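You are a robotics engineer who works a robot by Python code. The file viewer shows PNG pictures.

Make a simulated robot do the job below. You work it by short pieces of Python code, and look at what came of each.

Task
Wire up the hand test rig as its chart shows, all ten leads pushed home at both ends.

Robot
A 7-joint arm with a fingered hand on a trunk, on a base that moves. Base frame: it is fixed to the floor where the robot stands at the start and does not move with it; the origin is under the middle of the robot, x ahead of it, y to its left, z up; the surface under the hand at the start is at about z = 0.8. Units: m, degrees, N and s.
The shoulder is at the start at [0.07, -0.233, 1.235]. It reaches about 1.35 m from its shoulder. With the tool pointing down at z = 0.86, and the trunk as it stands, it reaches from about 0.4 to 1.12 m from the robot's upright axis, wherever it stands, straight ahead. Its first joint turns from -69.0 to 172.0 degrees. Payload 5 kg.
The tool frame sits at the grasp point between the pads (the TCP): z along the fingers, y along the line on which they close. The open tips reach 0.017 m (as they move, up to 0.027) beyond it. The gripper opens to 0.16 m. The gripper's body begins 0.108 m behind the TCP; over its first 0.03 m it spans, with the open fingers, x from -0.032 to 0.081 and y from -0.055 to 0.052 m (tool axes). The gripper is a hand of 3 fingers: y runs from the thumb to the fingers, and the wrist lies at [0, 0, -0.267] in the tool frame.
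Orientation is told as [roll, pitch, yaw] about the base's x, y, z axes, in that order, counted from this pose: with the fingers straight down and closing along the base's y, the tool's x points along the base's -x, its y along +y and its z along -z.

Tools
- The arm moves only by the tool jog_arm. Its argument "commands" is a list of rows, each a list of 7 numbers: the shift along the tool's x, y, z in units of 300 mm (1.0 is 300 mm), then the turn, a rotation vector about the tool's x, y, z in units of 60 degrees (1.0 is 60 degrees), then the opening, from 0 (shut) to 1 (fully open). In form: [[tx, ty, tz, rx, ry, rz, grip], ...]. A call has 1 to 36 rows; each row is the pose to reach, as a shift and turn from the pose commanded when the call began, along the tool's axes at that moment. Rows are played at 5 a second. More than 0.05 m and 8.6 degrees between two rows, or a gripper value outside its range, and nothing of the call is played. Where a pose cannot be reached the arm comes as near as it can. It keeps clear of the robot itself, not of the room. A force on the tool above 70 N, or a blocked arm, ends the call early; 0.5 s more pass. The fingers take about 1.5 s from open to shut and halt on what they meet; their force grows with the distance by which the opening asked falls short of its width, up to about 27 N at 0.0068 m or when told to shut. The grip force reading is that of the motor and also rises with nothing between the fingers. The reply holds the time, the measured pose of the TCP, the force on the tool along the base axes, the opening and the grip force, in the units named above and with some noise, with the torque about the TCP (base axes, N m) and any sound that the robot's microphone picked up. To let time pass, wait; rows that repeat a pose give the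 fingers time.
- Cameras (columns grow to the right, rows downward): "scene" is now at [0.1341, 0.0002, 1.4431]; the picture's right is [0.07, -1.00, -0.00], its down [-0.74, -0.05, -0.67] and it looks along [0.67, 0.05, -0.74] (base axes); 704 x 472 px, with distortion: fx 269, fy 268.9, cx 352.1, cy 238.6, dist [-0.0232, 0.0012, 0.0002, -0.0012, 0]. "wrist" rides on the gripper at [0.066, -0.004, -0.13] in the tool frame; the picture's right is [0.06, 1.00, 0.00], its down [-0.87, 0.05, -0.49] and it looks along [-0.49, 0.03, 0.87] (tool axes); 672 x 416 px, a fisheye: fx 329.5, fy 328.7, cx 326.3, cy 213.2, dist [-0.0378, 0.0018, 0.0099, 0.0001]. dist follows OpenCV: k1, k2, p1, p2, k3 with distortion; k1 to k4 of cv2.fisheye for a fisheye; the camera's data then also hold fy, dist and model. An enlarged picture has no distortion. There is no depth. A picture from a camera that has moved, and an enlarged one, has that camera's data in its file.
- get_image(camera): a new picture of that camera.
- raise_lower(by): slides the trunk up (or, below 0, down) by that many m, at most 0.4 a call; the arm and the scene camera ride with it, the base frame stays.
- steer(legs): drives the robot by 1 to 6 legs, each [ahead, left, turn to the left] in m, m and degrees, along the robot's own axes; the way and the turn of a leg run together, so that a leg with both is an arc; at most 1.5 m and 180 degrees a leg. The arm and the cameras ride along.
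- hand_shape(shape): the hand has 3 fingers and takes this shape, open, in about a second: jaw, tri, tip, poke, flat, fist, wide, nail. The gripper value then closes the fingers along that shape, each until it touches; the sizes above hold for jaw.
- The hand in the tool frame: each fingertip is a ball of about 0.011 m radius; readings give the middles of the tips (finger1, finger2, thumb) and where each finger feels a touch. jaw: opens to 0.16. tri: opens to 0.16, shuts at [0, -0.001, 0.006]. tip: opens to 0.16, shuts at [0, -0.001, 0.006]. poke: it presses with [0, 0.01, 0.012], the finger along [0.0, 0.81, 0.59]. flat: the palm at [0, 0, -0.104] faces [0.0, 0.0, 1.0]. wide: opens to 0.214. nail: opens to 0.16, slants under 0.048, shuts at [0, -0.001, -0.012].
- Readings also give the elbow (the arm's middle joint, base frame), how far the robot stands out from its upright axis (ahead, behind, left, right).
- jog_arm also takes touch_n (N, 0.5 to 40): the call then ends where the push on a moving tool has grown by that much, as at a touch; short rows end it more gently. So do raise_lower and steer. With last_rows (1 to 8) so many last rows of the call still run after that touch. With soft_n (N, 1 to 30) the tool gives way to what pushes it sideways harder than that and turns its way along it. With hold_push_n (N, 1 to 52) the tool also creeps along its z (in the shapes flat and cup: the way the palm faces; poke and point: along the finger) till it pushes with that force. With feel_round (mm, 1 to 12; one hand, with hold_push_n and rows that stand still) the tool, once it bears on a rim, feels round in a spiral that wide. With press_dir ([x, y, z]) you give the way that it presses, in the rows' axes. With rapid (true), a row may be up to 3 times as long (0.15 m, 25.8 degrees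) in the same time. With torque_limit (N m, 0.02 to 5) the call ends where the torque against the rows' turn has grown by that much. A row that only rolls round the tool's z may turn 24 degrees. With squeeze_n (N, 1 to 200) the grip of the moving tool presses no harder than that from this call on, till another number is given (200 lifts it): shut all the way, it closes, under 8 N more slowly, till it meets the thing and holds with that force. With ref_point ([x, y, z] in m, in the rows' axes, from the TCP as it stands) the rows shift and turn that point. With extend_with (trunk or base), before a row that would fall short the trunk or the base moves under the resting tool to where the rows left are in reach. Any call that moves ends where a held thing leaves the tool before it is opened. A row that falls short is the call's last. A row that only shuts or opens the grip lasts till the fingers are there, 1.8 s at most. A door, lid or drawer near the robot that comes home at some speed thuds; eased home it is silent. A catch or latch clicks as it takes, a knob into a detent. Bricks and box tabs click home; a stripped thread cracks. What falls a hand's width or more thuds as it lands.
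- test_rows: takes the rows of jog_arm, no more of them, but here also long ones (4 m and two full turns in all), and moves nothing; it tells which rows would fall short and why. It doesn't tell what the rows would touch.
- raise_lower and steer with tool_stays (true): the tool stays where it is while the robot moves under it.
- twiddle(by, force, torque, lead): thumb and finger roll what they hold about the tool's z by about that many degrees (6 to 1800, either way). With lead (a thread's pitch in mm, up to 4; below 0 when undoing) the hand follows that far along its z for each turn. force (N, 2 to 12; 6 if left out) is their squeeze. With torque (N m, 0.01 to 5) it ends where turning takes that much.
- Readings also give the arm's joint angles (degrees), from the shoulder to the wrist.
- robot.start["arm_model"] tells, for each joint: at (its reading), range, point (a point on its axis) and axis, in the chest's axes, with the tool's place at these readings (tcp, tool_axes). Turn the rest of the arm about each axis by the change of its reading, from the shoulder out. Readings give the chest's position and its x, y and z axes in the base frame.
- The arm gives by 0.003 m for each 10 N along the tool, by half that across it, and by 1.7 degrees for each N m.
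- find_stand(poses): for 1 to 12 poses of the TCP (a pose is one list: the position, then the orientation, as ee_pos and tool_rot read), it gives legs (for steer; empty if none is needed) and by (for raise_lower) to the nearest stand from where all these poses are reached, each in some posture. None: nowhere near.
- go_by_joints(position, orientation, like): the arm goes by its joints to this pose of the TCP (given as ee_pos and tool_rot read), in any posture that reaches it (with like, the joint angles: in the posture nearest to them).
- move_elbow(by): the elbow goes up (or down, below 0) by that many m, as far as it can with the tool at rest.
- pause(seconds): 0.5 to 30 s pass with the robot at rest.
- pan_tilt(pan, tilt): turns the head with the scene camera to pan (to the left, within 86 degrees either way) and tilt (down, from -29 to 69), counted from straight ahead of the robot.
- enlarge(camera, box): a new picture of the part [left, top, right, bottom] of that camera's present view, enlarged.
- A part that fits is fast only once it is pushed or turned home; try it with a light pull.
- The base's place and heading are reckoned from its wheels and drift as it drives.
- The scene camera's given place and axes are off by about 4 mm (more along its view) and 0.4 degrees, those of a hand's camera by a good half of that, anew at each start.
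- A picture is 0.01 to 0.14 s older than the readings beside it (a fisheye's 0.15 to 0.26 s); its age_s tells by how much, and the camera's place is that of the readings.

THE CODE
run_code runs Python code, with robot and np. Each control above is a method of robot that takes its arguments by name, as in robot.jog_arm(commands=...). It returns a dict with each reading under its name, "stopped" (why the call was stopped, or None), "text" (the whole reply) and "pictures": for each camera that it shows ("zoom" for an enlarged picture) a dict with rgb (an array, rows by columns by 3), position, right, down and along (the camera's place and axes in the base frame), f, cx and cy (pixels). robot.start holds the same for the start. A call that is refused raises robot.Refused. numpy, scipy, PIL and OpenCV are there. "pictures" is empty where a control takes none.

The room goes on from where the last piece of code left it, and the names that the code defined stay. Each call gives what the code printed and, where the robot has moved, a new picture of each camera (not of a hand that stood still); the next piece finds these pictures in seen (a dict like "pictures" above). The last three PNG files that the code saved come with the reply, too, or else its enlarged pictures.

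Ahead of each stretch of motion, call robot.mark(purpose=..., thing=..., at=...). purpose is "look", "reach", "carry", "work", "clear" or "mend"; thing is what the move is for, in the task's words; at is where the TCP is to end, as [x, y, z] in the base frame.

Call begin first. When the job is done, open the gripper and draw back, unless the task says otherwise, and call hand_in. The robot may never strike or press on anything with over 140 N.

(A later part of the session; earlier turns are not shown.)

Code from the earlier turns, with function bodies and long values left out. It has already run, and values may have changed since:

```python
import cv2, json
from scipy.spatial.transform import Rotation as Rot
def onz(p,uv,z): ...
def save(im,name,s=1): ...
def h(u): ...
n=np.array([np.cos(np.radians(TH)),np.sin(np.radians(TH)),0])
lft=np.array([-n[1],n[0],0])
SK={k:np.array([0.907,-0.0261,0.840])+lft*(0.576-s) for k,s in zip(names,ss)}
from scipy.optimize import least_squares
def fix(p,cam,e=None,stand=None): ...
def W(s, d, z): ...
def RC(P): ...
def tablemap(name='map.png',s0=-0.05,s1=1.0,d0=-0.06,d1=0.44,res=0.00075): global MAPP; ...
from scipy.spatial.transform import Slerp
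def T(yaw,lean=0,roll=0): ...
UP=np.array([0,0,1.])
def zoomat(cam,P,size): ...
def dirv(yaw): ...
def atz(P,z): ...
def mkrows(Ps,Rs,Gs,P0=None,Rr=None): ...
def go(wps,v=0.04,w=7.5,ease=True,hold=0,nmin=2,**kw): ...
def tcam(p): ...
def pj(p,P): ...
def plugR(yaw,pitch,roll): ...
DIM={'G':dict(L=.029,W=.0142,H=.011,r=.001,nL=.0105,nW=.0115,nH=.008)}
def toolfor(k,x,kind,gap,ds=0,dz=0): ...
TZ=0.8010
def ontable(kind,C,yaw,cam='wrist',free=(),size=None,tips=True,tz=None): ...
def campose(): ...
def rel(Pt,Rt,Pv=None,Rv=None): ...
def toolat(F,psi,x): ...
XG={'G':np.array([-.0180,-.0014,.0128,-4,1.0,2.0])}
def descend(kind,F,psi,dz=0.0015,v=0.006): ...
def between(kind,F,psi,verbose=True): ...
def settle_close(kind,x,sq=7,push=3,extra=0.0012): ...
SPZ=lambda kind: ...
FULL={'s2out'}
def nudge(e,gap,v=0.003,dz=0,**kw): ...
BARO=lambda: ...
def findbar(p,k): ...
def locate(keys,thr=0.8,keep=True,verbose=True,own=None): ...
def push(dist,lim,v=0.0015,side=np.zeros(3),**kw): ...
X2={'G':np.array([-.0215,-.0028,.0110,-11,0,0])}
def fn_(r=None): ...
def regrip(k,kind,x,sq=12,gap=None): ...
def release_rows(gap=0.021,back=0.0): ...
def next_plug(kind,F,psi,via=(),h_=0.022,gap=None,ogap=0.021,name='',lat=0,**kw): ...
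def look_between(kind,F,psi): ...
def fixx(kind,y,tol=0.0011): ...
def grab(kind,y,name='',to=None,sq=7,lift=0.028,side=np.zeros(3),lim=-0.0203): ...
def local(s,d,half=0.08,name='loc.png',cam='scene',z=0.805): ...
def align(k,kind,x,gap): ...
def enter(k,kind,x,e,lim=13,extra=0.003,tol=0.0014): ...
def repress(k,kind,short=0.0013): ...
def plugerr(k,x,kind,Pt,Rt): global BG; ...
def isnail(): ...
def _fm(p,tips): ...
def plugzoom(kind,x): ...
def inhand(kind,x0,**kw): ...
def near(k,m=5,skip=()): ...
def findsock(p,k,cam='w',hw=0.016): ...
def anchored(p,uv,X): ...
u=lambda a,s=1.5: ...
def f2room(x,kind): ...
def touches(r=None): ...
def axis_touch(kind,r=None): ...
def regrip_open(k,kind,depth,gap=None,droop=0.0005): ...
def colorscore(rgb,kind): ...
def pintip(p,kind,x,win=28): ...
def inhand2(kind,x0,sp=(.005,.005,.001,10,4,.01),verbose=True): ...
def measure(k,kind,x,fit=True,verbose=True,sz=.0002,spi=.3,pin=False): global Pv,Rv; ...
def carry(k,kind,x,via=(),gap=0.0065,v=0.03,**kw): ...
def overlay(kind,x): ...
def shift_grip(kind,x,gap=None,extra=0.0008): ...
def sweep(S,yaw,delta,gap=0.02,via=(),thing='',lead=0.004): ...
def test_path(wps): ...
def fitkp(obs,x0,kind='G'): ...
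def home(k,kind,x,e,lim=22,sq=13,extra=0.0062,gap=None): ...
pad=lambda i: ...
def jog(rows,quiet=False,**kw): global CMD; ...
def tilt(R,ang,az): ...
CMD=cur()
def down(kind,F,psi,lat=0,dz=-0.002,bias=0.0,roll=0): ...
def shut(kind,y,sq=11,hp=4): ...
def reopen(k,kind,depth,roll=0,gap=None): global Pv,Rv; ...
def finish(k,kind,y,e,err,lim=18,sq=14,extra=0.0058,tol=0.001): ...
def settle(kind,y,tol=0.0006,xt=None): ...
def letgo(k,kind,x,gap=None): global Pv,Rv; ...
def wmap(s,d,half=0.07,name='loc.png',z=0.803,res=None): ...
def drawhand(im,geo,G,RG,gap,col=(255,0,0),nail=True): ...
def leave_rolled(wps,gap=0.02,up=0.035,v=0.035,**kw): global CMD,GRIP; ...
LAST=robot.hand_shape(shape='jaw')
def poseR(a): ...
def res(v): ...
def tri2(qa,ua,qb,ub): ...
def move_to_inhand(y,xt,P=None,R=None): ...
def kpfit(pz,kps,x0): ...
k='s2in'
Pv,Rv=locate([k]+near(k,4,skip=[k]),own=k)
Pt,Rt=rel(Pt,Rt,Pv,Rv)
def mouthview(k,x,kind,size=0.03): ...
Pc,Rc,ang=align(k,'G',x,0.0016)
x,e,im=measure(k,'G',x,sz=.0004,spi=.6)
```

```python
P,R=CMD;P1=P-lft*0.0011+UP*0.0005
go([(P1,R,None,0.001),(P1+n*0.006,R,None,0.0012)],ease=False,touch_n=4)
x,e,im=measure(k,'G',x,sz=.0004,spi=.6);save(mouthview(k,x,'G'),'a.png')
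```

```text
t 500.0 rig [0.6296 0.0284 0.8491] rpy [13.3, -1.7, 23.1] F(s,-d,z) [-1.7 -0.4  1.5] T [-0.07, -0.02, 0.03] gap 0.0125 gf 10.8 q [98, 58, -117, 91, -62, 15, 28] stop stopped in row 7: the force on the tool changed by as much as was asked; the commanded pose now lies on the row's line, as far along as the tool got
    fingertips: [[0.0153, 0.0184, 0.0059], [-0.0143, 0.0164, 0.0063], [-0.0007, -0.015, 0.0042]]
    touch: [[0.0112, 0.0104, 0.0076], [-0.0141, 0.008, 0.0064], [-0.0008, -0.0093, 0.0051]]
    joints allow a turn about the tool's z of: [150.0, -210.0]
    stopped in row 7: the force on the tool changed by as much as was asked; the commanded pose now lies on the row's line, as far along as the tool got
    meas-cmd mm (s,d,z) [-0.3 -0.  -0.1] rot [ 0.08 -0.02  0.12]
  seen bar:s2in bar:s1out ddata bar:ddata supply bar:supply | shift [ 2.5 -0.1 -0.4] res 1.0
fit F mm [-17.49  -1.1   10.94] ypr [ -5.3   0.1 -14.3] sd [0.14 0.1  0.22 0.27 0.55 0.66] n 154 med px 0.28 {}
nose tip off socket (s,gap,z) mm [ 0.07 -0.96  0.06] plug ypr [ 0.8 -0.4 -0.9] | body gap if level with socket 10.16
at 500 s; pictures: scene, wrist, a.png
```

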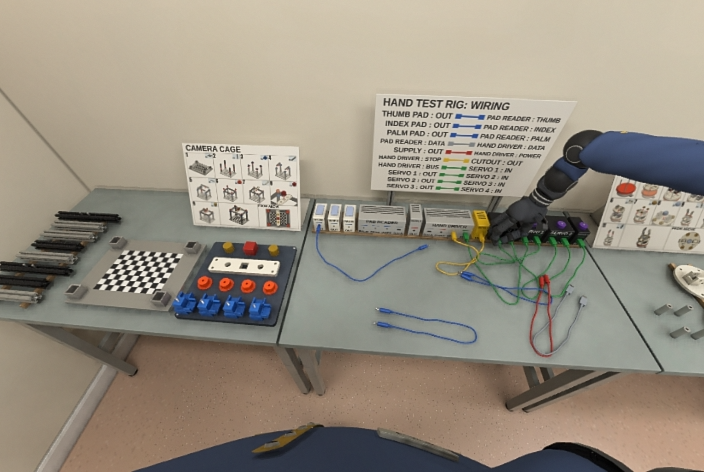

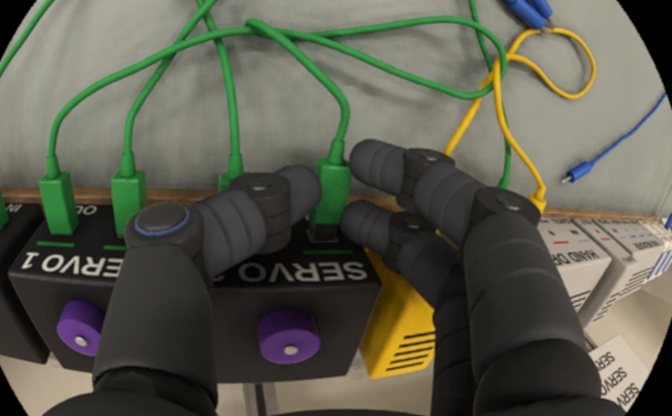

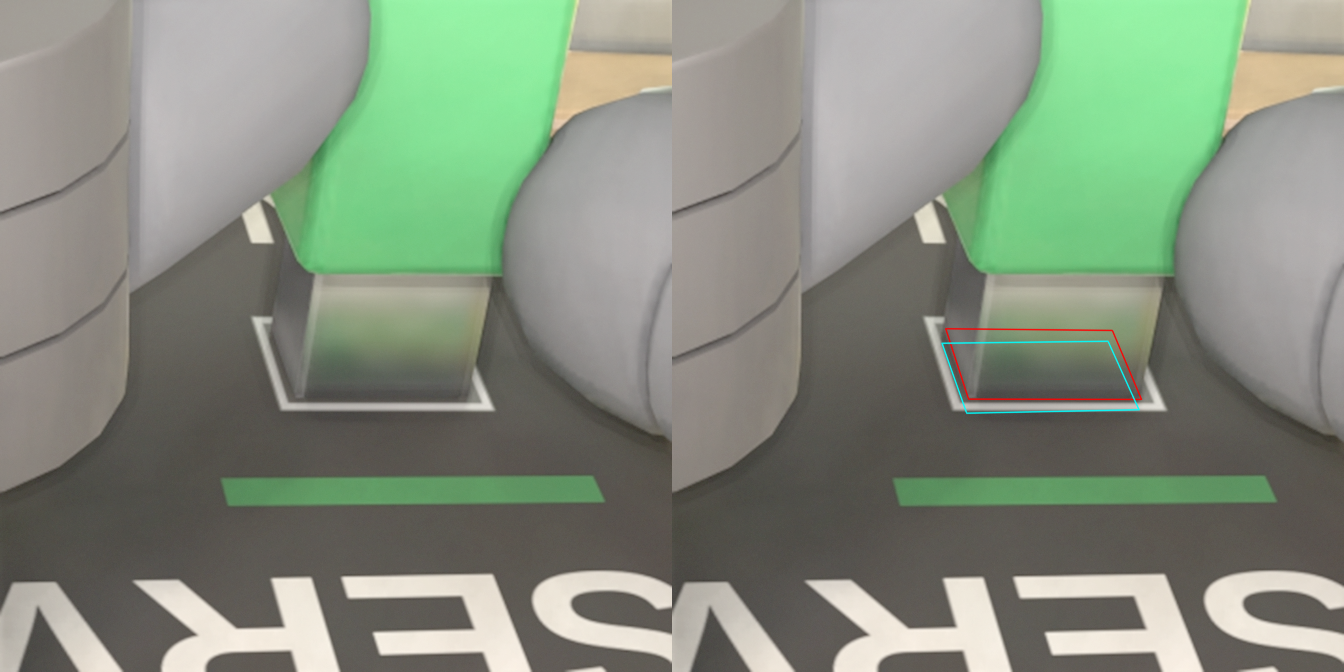

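```python
print(f2room(x,'G'))
push(0.0075,10,v=0.0015)
x,e,im=measure(k,'G',x,sz=.0004,spi=.6);save(mouthview(k,x,'G'),'a.png')
```

```text
0.0049959057252835564
t 502.1 rig [0.6295 0.0238 0.8499] rpy [13.3, -1.7, 23.1] F(s,-d,z) [-1.3 -1.3  3.2] T [0.0, 0.01, 0.06] gap 0.0108 gf 11.3 q [98, 58, -117, 90, -62, 15, 28] stop stopped in row 6: the force on the tool changed by as much as was asked; the commanded pose now lies on the row's line, as far along as the tool got
    fingertips: [[0.0156, 0.0167, 0.0051], [-0.0143, 0.0164, 0.0063], [0.0001, -0.0164, 0.0032]]
    touch: [[0.0118, 0.0104, 0.0069], [-0.0143, 0.0083, 0.0059], [-0.0011, -0.0108, 0.0057]]
    joints allow a turn about the tool's z of: [150.0, -210.0]
    stopped in row 6: the force on the tool changed by as much as was asked; the commanded pose now lies on the row's line, as far along as the tool got
    meas-cmd mm (s,d,z) [-0.5 -0.   0.7] rot [ 0.08 -0.02  0.12]
  seen bar:s2in bar:s1out ddata bar:ddata supply bar:supply | shift [ 1.4 -0.3 -0.6] res 0.8
fit F mm [-17.9   -0.99  11.13] ypr [ -4.2   0.1 -13.7] sd [0.22 0.1  0.33 0.27 0.58 0.69] n 99 med px 0.39 {}
nose tip off socket (s,gap,z) mm [-0.1  -5.56  0.78] plug ypr [ 1.9 -0.7 -0.3] | body gap if level with socket 5.14
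at 502 s; pictures: scene, wrist, a.png
```

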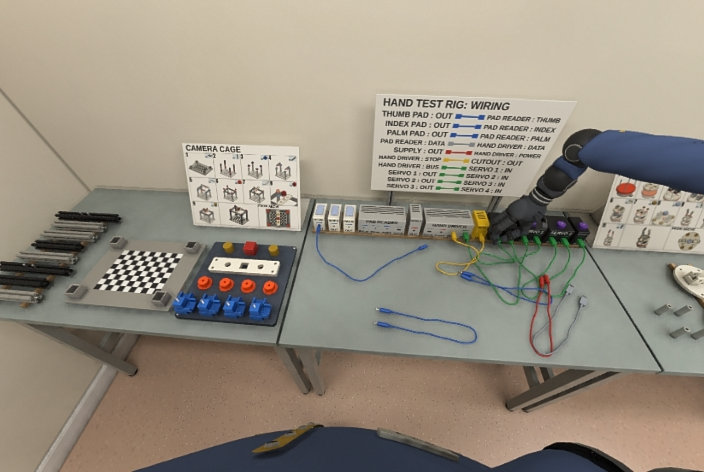

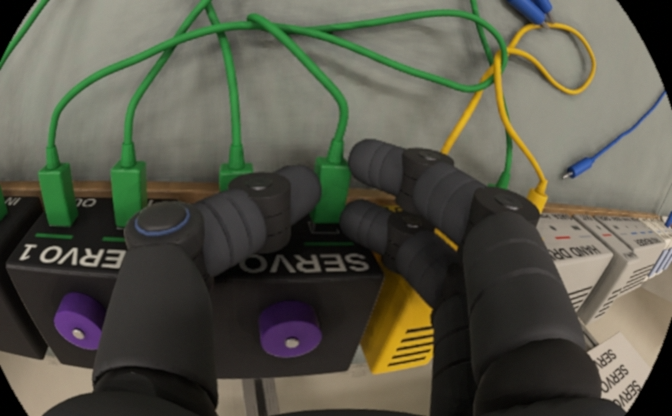

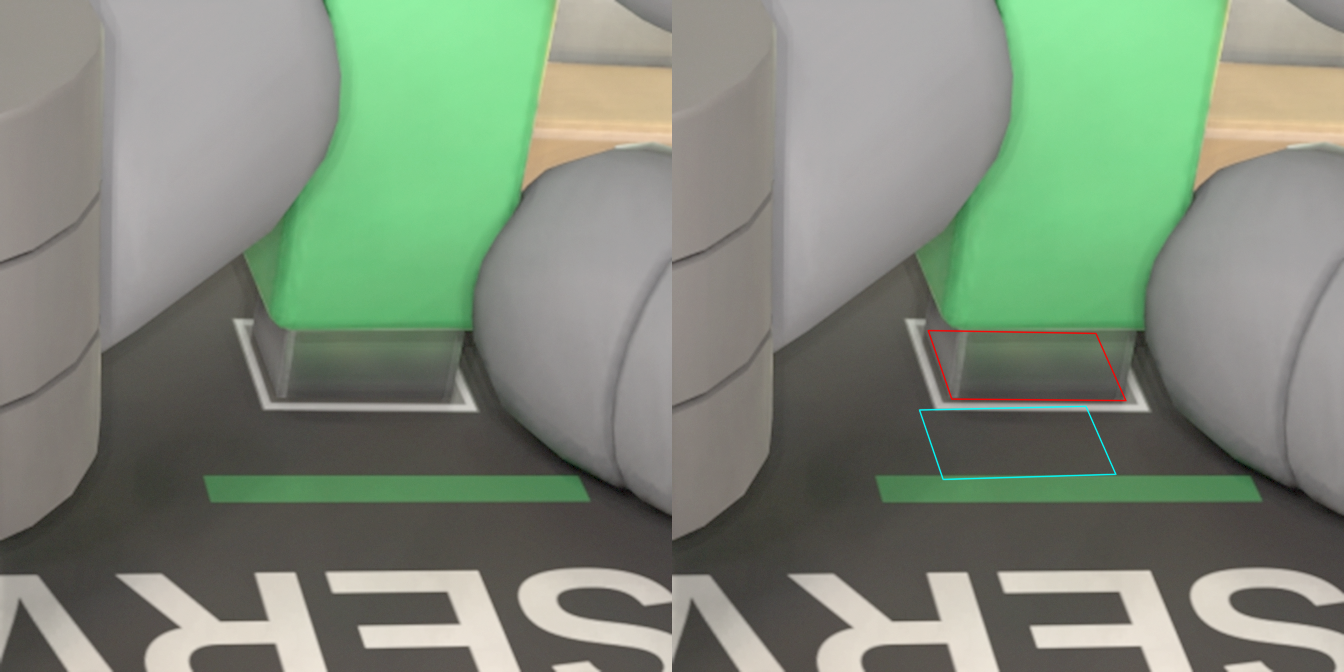

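```python
def reopen2(k,kind,depth,roll=0,gap=None,fr=(0,0.3,0.65,1,1),fp=(0,0.05,0.5,1,1)):
    global Pv,Rv
    gap=gap or DIM[kind]['W']+0.004;X=X2[kind].copy();X[5]=roll;rd=DIM[kind].get('round')
    base=CMD[0]-n*max(0,fn_())*0.00022+UP*np.clip(LAST['ft_force'][2],-4,4)*0.0002
    Rt=np.array([n,lft,UP]).T@plugR(*X[3:6]).T;Fw=SK[k]-n*(DIM[kind]['nL']-depth);Pt=Fw-Rt@X[:3]
    Rc=(Rt@Rv.T)@CMD[1];Fc=base+(Fw-Pv);x0=CMD[1].T@(Fc-base);sl=Slerp([0,1],Rot.from_matrix([CMD[1],Rc]))
    Rs=[sl(f).as_matrix() for f in fr];Ps=[Fc-R_@(x0+(X[:3]-x0)*f) for R_,f in zip(Rs,fp)]
    jog(mkrows(Ps,Rs,[gap/.16]*len(Ps)))
    Pv,Rv=locate([k]+near(k,4,skip=[k]),own=k)
    y,im=inhand(kind,X,sp=[.005,.005,.002,5,3,.01 if rd else 3]);e,ypr=plugerr(k,y,kind,Pv,Rv)
    a=plugR(*y[3:6])[:,0];Fi=y[:3]+a*(DIM[kind]['nL']+e[1]);Fi=Fi-(Rv.T@n)*(DIM[kind]['nL']+e[1])
    print('front on the true axis',(Fi*1000).round(1),'wanted',(X[:3]*1000).round(1))
    return y,e,Fi-X[:3],im
y,e,err,im=reopen2(k,'G',0.0057,roll=5);save(im,'a.png')
```

```text
t 504.7 rig [0.6295 0.0296 0.8486] rpy [-5.0, 0.5, 25.4] F(s,-d,z) [-1.3  0.9  1. ] T [0.0, -0.03, 0.09] gap 0.0189 gf 0.0 q [100, 51, -120, 94, -71, 1, 34] stop None
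    fingertips: [[0.0154, 0.0185, 0.0057], [-0.0149, 0.0197, 0.0076], [0.0001, -0.0221, 0.0042]]
    touch: [-, -, [0.0, -0.035, 0.0052]]
    joints allow a turn about the tool's z of: [140.0, -210.0]
    meas-cmd mm (s,d,z) [ 2.  -0.1  0.7] rot [ 0.19 -0.25 -0.13]
  seen | shift [0. 0. 0.] res None
fit F mm [-21.78  -1.01   8.87] ypr [-9.9 -4.9  0.6] sd [0.15 0.07 0.32 0.33 1.98 0.53] n 247 med px 1.04 {}
nose tip off socket (s,gap,z) mm [ 0.15 -4.92  0.58] plug ypr [-1.3 -5.2 -4.6] | body gap if level with socket 6.40
front on the true axis [-21.7  -1.2   8.3] wanted [-23.7  -1.4   9. ]
at 505 s; pictures: scene, wrist, a.png
```

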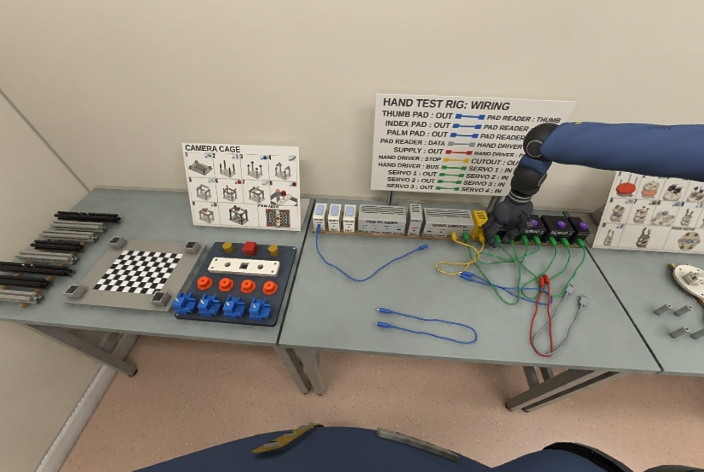

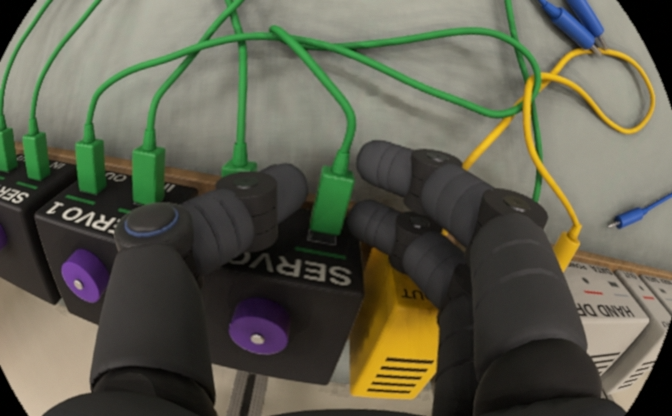

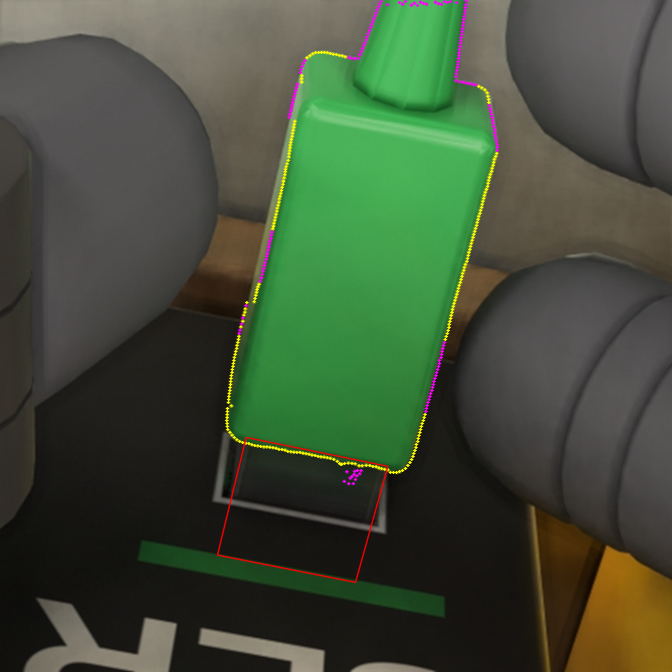

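```python
x,e,im=finish(k,'G',y,e,np.array([0.002,0,0]),lim=18,sq=14,extra=0.0052);save(im,'a.png')
```

```text
t 506.4 rig [0.6283 0.0312 0.8466] rpy [-5.0, 0.7, 25.4] F(s,-d,z) [ 0.5 -1.3  1.2] T [0.04, 0.02, -0.04] gap 0.0076 gf 13.7 q [100, 51, -120, 94, -71, 1, 35] stop None
    mean force: [-0.31, 0.29, 0.09]
    fingertips: [[0.0146, 0.0139, 0.0061], [-0.0143, 0.0154, 0.0069], [0.0004, -0.0158, 0.0054]]
    touch: [[0.0137, 0.0063, 0.007], [-0.014, 0.0069, 0.0069], [-0.0012, -0.0065, 0.0034]]
    joints allow a turn about the tool's z of: [140.0, -210.0]
    meas-cmd mm (s,d,z) [ 0.6 -0.4 -1.3] rot [ 0.1  -0.07 -0.13]
t 508.0 rig [0.6295 0.0248 0.8465] rpy [-4.9, 1.2, 25.4] F(s,-d,z) [  0.3 -16.9   1.3] T [-0.02, 0.1, -0.07] gap 0.0077 gf 13.5 q [101, 50, -121, 93, -71, 2, 34] stop None
    fingertips: [[0.0152, 0.0146, 0.0062], [-0.0143, 0.0154, 0.0069], [-0.0004, -0.0147, 0.0051]]
    touch: [[0.0149, 0.0056, 0.0068], [-0.0132, 0.0077, 0.0071], [-0.0009, -0.0062, 0.0039]]
    joints allow a turn about the tool's z of: [140.0, -210.0]
    heard: snap
    meas-cmd mm (s,d,z) [ 1.8  4.5 -1.4] rot [-0.02  0.42 -0.13]
  seen bar:s2in bar:s1out bar:s3in | shift [ 1.   1.  -0.8] res 0.7
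fit F mm [-24.53  -1.02   8.37] ypr [-6.9 -0.2  1. ] sd [0.24 0.05 0.32 0.17 0.85 0.43] n 141 med px 0.39 {}
nose tip off socket (s,gap,z) mm [ -0.28 -11.81  -0.96] plug ypr [ 1.2  0.4 -4.2] | body gap if level with socket -0.16
at 508 s; pictures: scene, wrist, a.png
```

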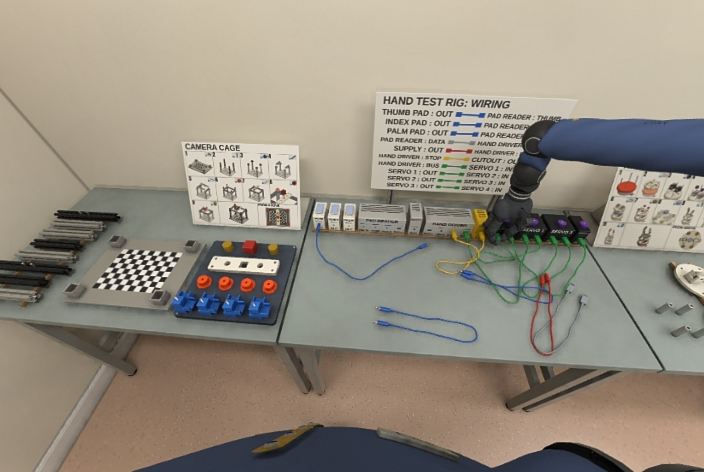

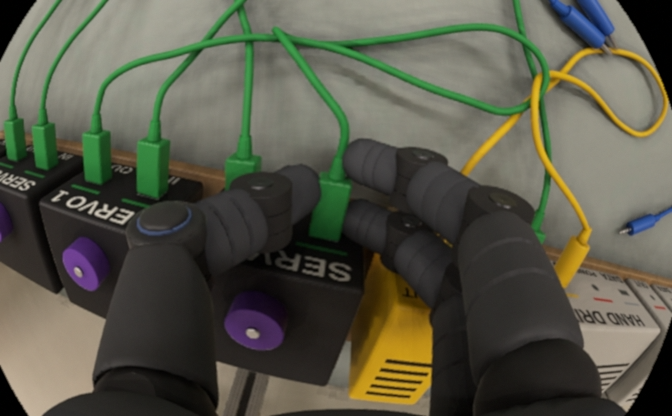

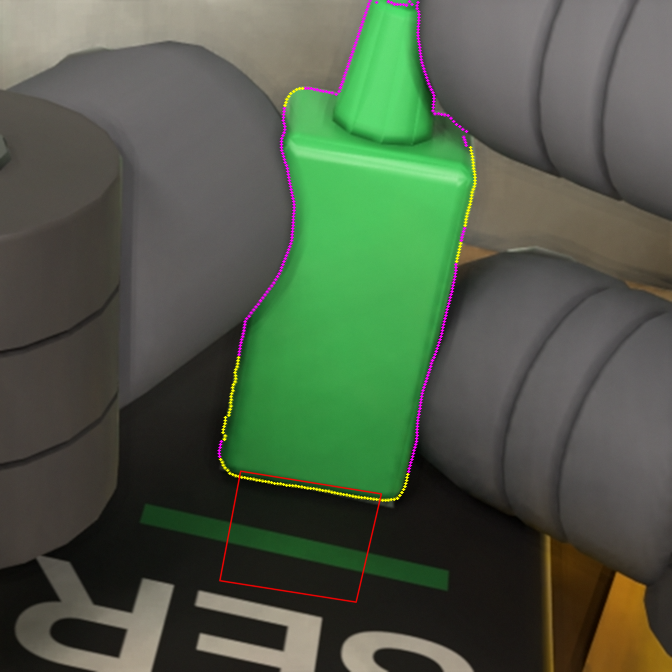

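```python
FULL.add('s2in')
a=zoomat('scene',W(.835,.205,.805),0.16);b=zoomat('scene',W(.752,.16,.805),0.14)
save(np.hstack([a['rgb'][:470],b['rgb'][:470]]) if min(a['rgb'].shape[0],b['rgb'].shape[0])>=470 else np.hstack([cv2.resize(a['rgb'],(704,472)),cv2.resize(b['rgb'],(704,472))]),'a.png',1.3);print(a['rgb'].shape,b['rgb'].shape)
tablemap()
```

```text
(474, 704, 3) (474, 704, 3)
at 508 s; pictures: a.png, map.png
```

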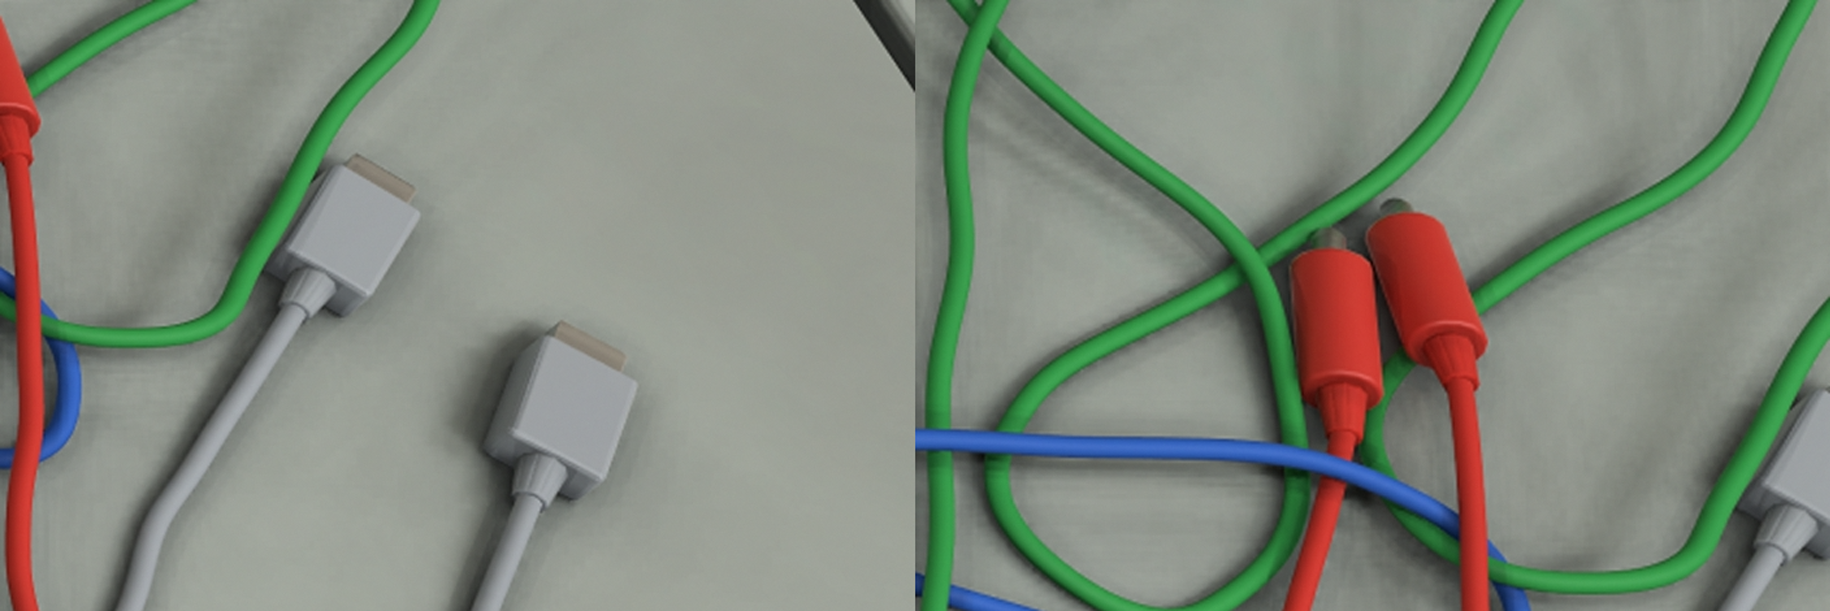

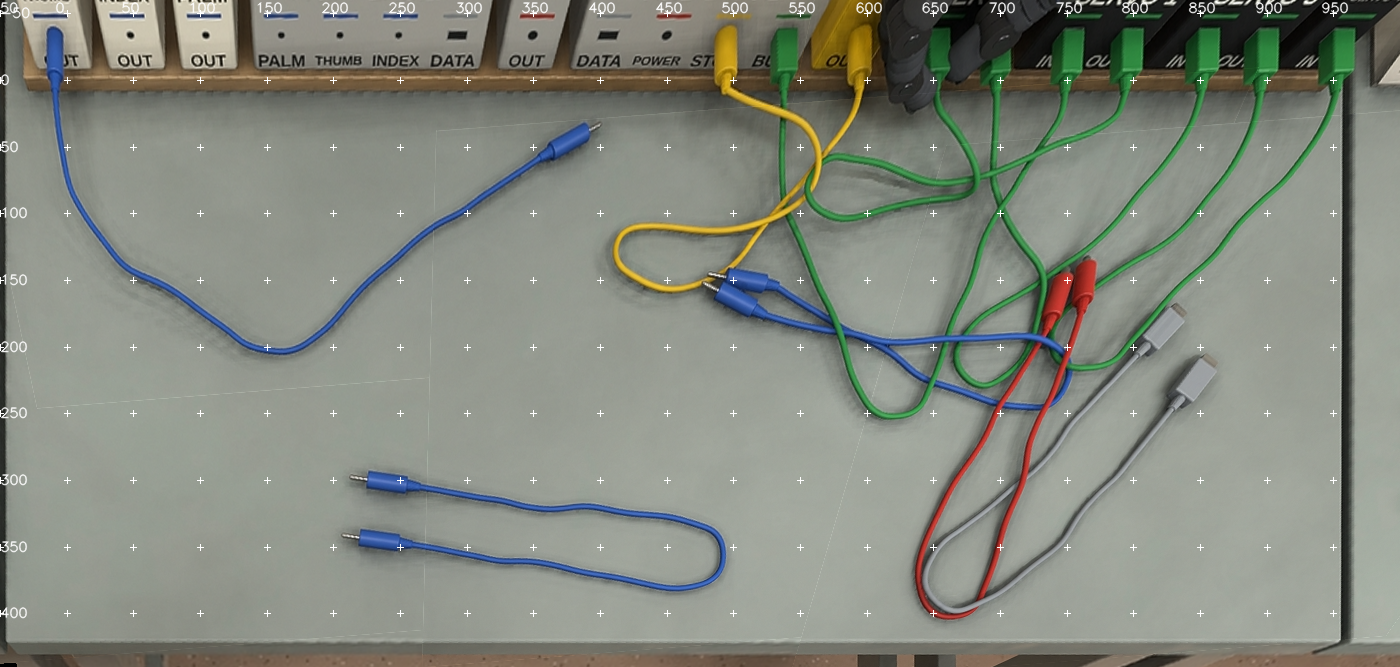

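```python
qa=fix(a,'s');qb=fix(b,'s')
kp=[((0,1,1),(546,334)),((0,-1,1),(637,378)),((-1,-1,1),(604,476)),((-1,1,1),(507,428)),((-1,1,0),(484,448)),((-1,-1,0),(578,497)),((0,1,0),(520,357))]
def r_(v):
    R=Rot.from_euler('z',v[2],degrees=True).as_matrix();O=np.array([v[0],v[1],TZ])
    o=[pj(qa,O+R@np.array([X[0]*v[3],X[1]*v[4]/2,X[2]*v[5]]))-np.array(u)/1.3 for X,u in kp]
    for X,u in (((1,1),(558,321)),((1,-1),(629,353)),((0,-1),(622,371))): o.append(pj(qa,O+R@np.array([X[0]*v[6],X[1]*v[7]/2,v[5]/2+v[8]/2]))-np.array(u)/1.3)
    return np.concatenate(o+[[(v[8]-.0045)/.001]])
s_=least_squares(r_,np.r_[W(.85,.21,TZ)[:2],-20,.029,.018,.009,.007,.012,.0045],x_scale=[1e-3,1e-3,1]+[1e-3]*6);print(RC(np.r_[s_.x[:2],TZ]),s_.x[2],(s_.x[3:]*1000).round(1),s_.fun.round())
# red widths: perpendicular pixel width at mid body
for (u1,u2) in (((1293,310),(1380,305)),((1380,285),(1458,255))):
    c=onz(qb,(np.array(u1)+u2)/2/1.3-[704,0],TZ+.007);print(RC(c),np.linalg.norm(np.array(u1)-u2)/1.3/qb['f']*((c-qb['position'])@qb['along'])*1000)
print(SK['rdata'],RC(SK['supply']))
```

```text
[0.8524 0.2154 0.801 ] -19.927055086931304 [28.7 16.   8.1  6.1 11.9  6.6] [-1. -2. -1.  1. -0.  1.  3. -0.  0.  0. -1. -0. -1. -3.  2. -1. -1.  1. -0.  3.  2.]
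[0.7423 0.1605 0.808 ] 16.39820215301964
[0.7611 0.1506 0.808 ] 15.828779839969245
[0.8238 0.2437 0.8389] [0.3414 0.     0.8389]
at 508 s; pictures: none, as the robot has not moved
```

```python
ims=[]
for C,yw in ((W(.7423,.1605,.808),2),(W(.7611,.1506,.808),8)):
    F,psi,im=ontable('R',C,yw,cam='scene',free=['L','W']);ims.append(im)
save(np.hstack(ims),'a.png',1.3)
```

```text
R scene F rig [0.7458 0.151  0.8075] yaw -1.0 [29.21 13.23]
R scene F rig [0.7619 0.1413 0.8075] yaw 12.4 [26.35 13.31]
at 508 s; pictures: a.png
```

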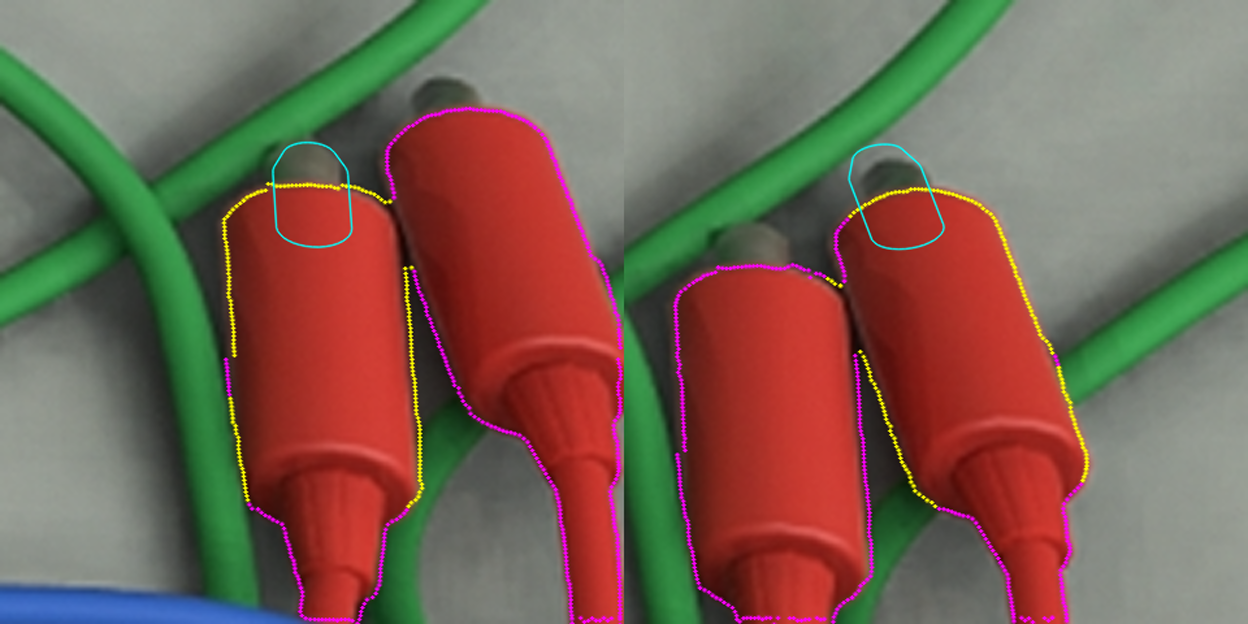

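```python
DIM['R'].update(L=0.0297,W=0.013,H=0.013,nL=0.0092);DIM['Gy'].update(L=0.0297,W=0.0168,H=0.0087,nL=0.0068)
local(.56,.19,half=0.11,z=0.803)
save(zoomat('scene',W(.66,.21,.803),0.26),'a.png',1.9)
```

```text
at 508 s; pictures: loc.png, a.png
```

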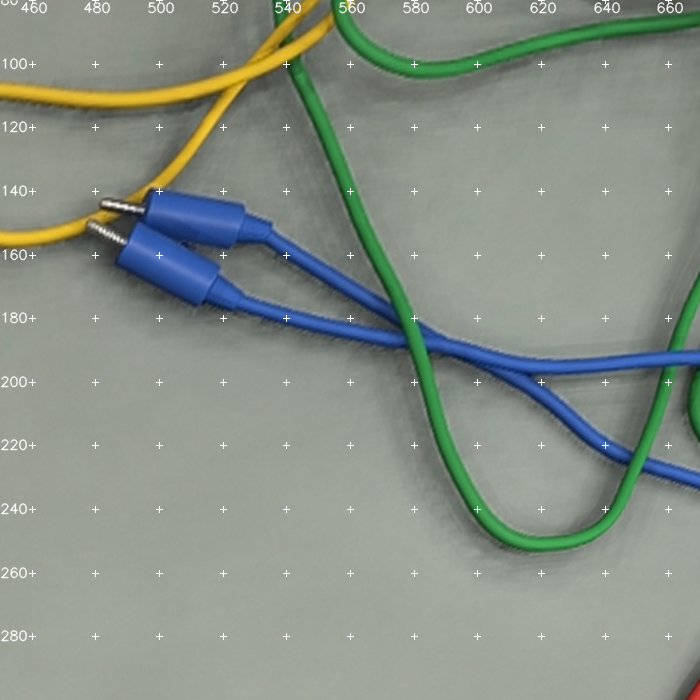

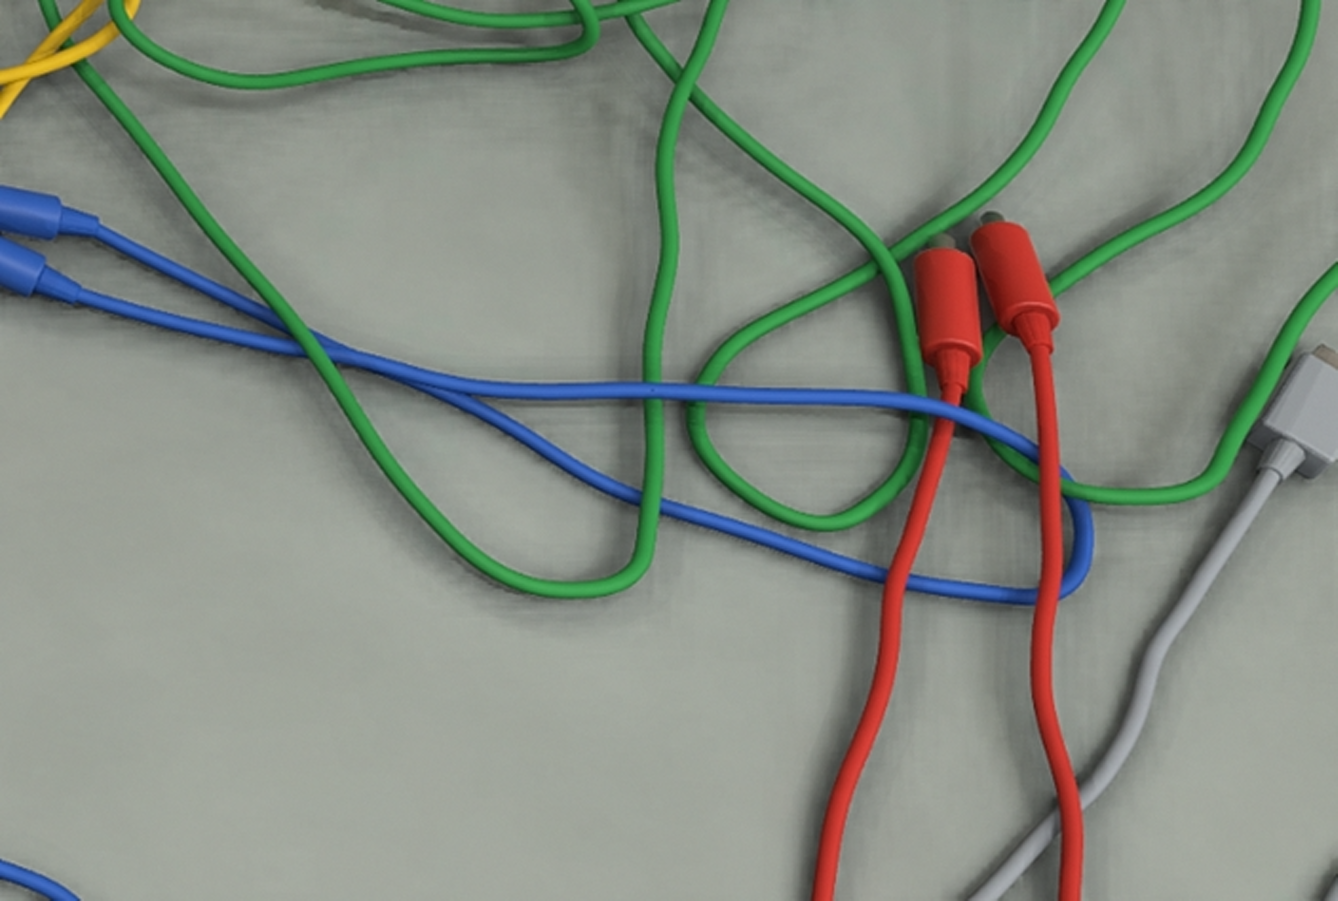

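```python
Rp_=T(50,0,20);TIP=np.array([0,-.0315,.005])
def thumb_at(s,d,h,R): return W(s,d,TZ+0.0128+h)-R@TIP
robot.mark(purpose='reach',thing='blue cord: part it from its twin',at=list(thumb_at(.533,.1655,0,Rp_)))
leave_rolled([(W(.60,.085,.90),T(32,0,4),0.03),(thumb_at(.533,.1655,0.05,Rp_),Rp_,0.04),(thumb_at(.533,.1655,0.018,Rp_),Rp_,0.04,0.014)],gap=0.019,up=0.04,v=0.03)
im,geo=wmap(.53,.18,0.06);Pv,Rv=campose();tp=RC(Pv+Rv@np.array(LAST['fingertips'][2]));print(tp)
cv2.circle(im,(int((tp[0]-geo[0])/geo[2]),int((tp[1]-geo[1])/geo[2])),int(.0089/geo[2]),(255,0,0),1);save(im,'loc.png')
```

```text
t 511.4 rig [0.5094 0.1796 0.8455] rpy [20.0, 0.4, 49.9] F(s,-d,z) [ 0.9  0.3 -0.1] T [-0.01, -0.03, -0.01] gap 0.0379 gf 0.0 q [101, 59, -120, 110, -64, 18, 18] stop None
    fingertips: [[0.0146, 0.0299, 0.0069], [-0.0146, 0.0304, 0.0077], [-0.0007, -0.0321, 0.0049]]
    joints allow a turn about the tool's z of: [150.0, -190.0]
    meas-cmd mm (s,d,z) [-0.1 -0.9 -1.8] rot [-0.31  0.26 -0.1 ]
[0.5348 0.1635 0.83  ]
at 511 s; pictures: scene, wrist, loc.png
```

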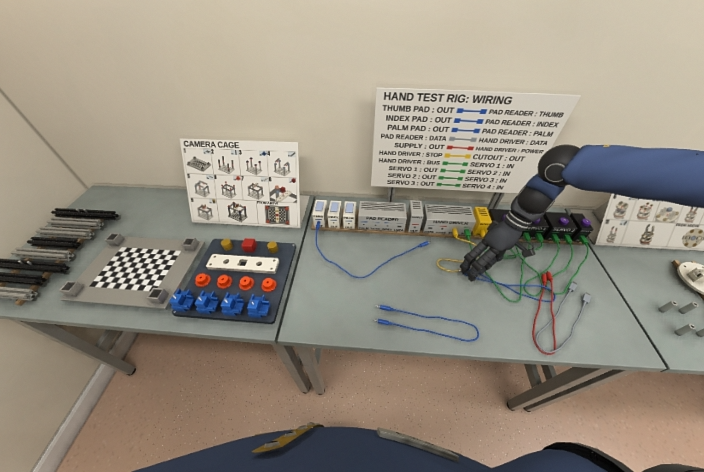

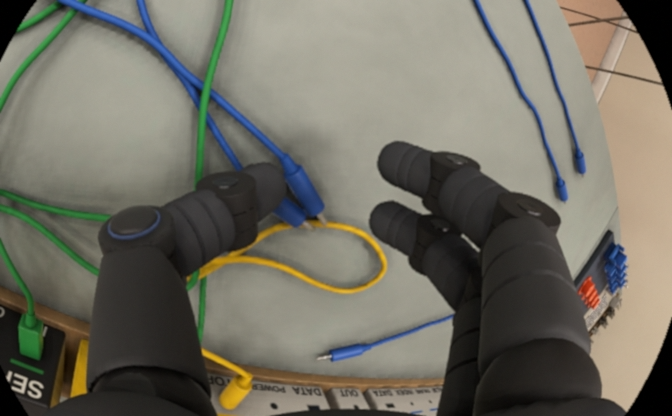

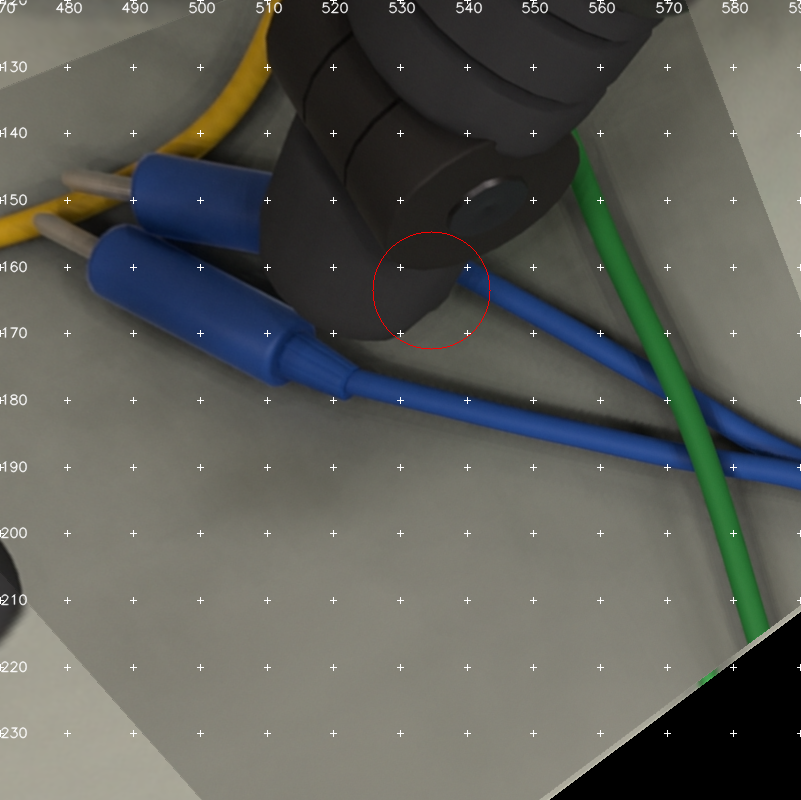

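```python
P,R=CMD;P1=P+W(.5305,.1685,0)-W(.5348,.1635,0)
go([(P1-UP*0.008,R,None,0.005),(P1-UP*0.022,R,None,0.003)],ease=False,touch_n=2)
Pv,Rv=campose();print(RC(Pv+Rv@np.array(LAST['fingertips'][2])))
robot.mark(purpose='work',thing='push the blue cord clear of its twin',at=list(CMD[0]-n*0.06))
P=CMD[0]+UP*0.0008
go([(P-n*0.004,R,None,0.004),(P-n*0.03+lft*0.001,R,None,0.005),(P-n*0.062-lft*0.006,R,None,0.005)],ease=False,touch_n=4)
local(.54,.2,half=0.11,z=0.803)
```

```text
t 513.3 rig [0.5055 0.1837 0.8291] rpy [19.9, 0.3, 50.0] F(s,-d,z) [ 0.8 -0.2  0.7] T [-0.02, -0.02, -0.02] gap 0.0386 gf 0.0 q [100, 59, -120, 110, -62, 16, 18] stop stopped in row 7: the force on the tool changed by as much as was asked; the commanded pose now lies on the row's line, as far along as the tool got
    fingertips: [[0.0146, 0.0299, 0.0069], [-0.0146, 0.0304, 0.0077], [0.0, -0.0312, 0.0047]]
    touch: [-, -, [-0.0069, -0.0349, 0.0191]]
    joints allow a turn about the tool's z of: [150.0, -190.0]
    stopped in row 7: the force on the tool changed by as much as was asked; the commanded pose now lies on the row's line, as far along as the tool got
    meas-cmd mm (s,d,z) [-0.  -1.5 -0.2] rot [-0.29  0.12  0.  ]
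[0.5304 0.169  0.8145]
t 516.4 rig [0.5116 0.2486 0.8302] rpy [19.9, 0.2, 50.0] F(s,-d,z) [-1.3 -1.1  0.6] T [0.0, -0.03, 0.01] gap 0.0395 gf 0.0 q [101, 64, -121, 118, -63, 13, 20] stop None
    fingertips: [[0.0146, 0.0299, 0.0069], [-0.0146, 0.0304, 0.0077], [-0.0003, -0.0331, 0.0051]]
    joints allow a turn about the tool's z of: [150.0, -190.0]
    meas-cmd mm (s,d,z) [0.  1.5 0.1] rot [-0.22  0.05  0.  ]
at 517 s; pictures: scene, wrist, loc.png
```

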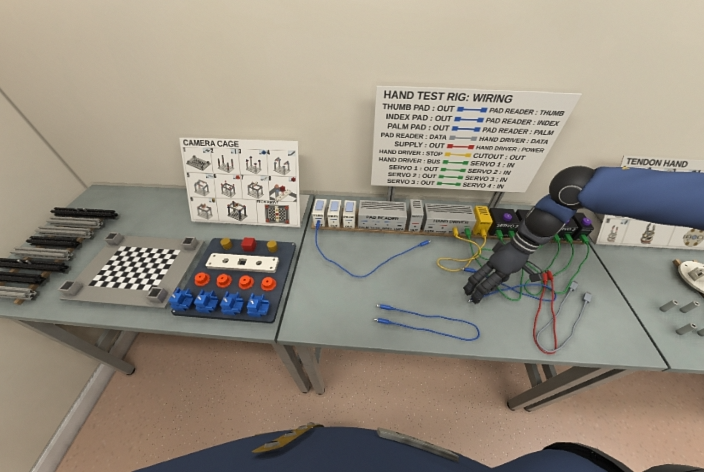

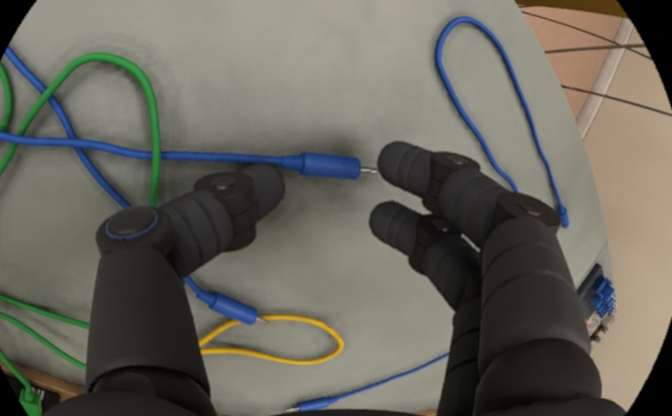

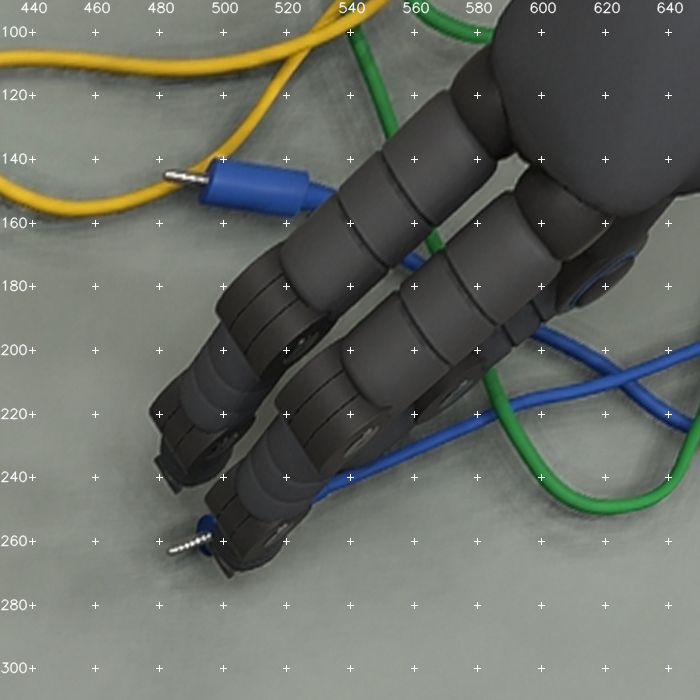

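```python
F,psi,im=ontable('B',W(.508,.255,.807),130)
G,RG=toolat(F,psi,XG['B']);robot.mark(purpose='reach',thing='blue plug for INDEX PAD OUT',at=list(G))
P,R=CMD
go([(P+UP*0.018+n*0.002,T(56,0,16),None,0.012),(atz(G,0.858),T(psi-15),0.06)],v=0.025)
LAST=robot.hand_shape(shape='nail');GRIP=1.0
F,psi,im=ontable('B',F-dirv(psi)*.0148,psi);save(im,'a.png')
```

```text
B wrist F rig [0.4938 0.2616 0.8068] yaw 129.9 []
t 519.7 rig [0.5151 0.2511 0.8567] rpy [-0.1, -0.1, 114.7] F(s,-d,z) [-0.2  0.2  0.3] T [0.01, 0.02, -0.02] gap 0.0585 gf 0.1 q [107, 59, -124, 129, -69, -6, -31] stop None
    fingertips: [[0.0148, 0.04, 0.0071], [-0.0152, 0.0395, 0.0068], [-0.0003, -0.0424, 0.0047]]
    joints allow a turn about the tool's z of: [200.0, -140.0]
    meas-cmd mm (s,d,z) [-1.1 -0.4 -1.3] rot [ 0.13 -0.05 -0.2 ]
B wrist F rig [0.493  0.2596 0.8068] yaw 130.0 []
at 521 s; pictures: scene, wrist, a.png
```

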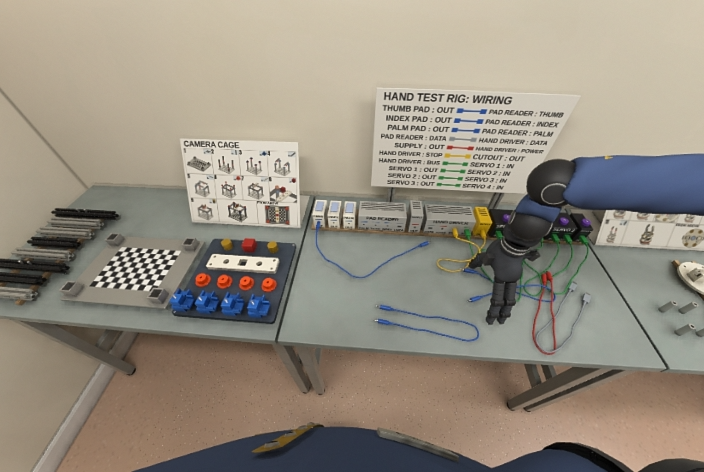

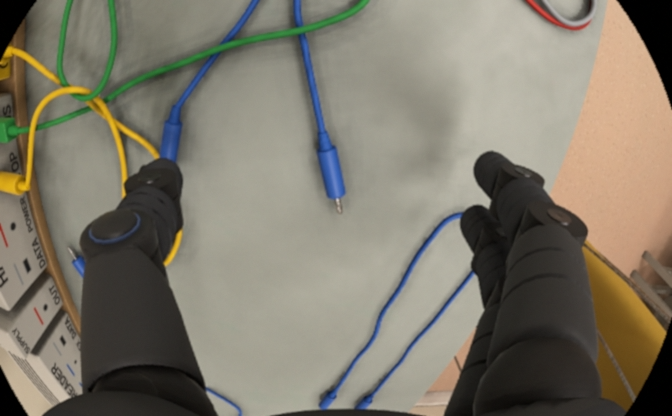

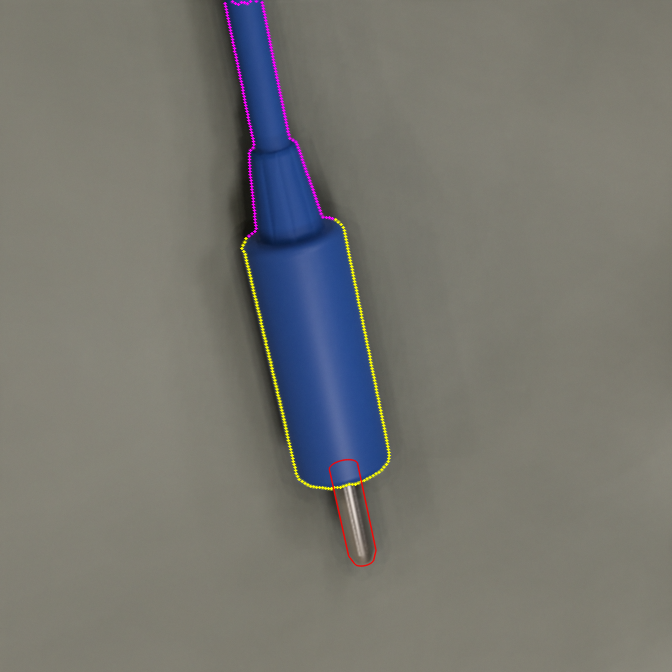

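```python
def nail_pick_down(kind,F,psi,first=True,gap=None,z1=0.842,h=0.014):
    gap=gap or DIM[kind]['W']+0.008
    if first:
        G,RG=toolat(F,psi,XG[kind]);Pc,Rc=rel(G,RG)
        go([(atz(Pc,z1),Rc,gap+0.006),(Pc+UP*h,Rc,gap,0.012)],v=0.03,hold=1,quiet=True)
        F,psi,im0=ontable(kind,F-dirv(psi)*.0148,psi)
    y,im=down(kind,F,psi);return F,psi,y,im
F,psi,y,im=nail_pick_down('B',F,psi);save(im,'a.png')
```

```text
B wrist F rig [0.4931 0.2596 0.8069] yaw 130.7 []
t 525.1 rig [0.5117 0.249  0.8   ] rpy [0.1, 0.0, 134.5] F(s,-d,z) [ 1.3 -0.2  0.1] T [-0.06, 0.04, -0.01] gap 0.0198 gf 0.1 q [97, 58, -122, 125, -67, -11, -53] stop stopped in row 5: the force on the tool changed by as much as was asked; the commanded pose now lies on the row's line, as far along as the tool got
    fingertips: [[0.016, 0.0206, -0.0127], [-0.015, 0.0204, -0.0124], [-0.0001, -0.0213, -0.0128]]
    touch: [-, -, [0.0001, -0.0219, -0.0019]]
    joints allow a turn about the tool's z of: [220.0, -120.0]
    stopped in row 5: the force on the tool changed by as much as was asked; the commanded pose now lies on the row's line, as far along as the tool got
    meas-cmd mm (s,d,z) [-1.8  0.7  0.1] rot [-0.01  0.13 -0.25]
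fit F mm [-22.2    0.91  -8.51] ypr [-4.2  0.3 -0. ] sd [0.18 0.04 0.24 0.11 0.36 0.01] n 272 med px 0.41 {}
kinematic z -7.3
at 525 s; pictures: scene, wrist, a.png
```

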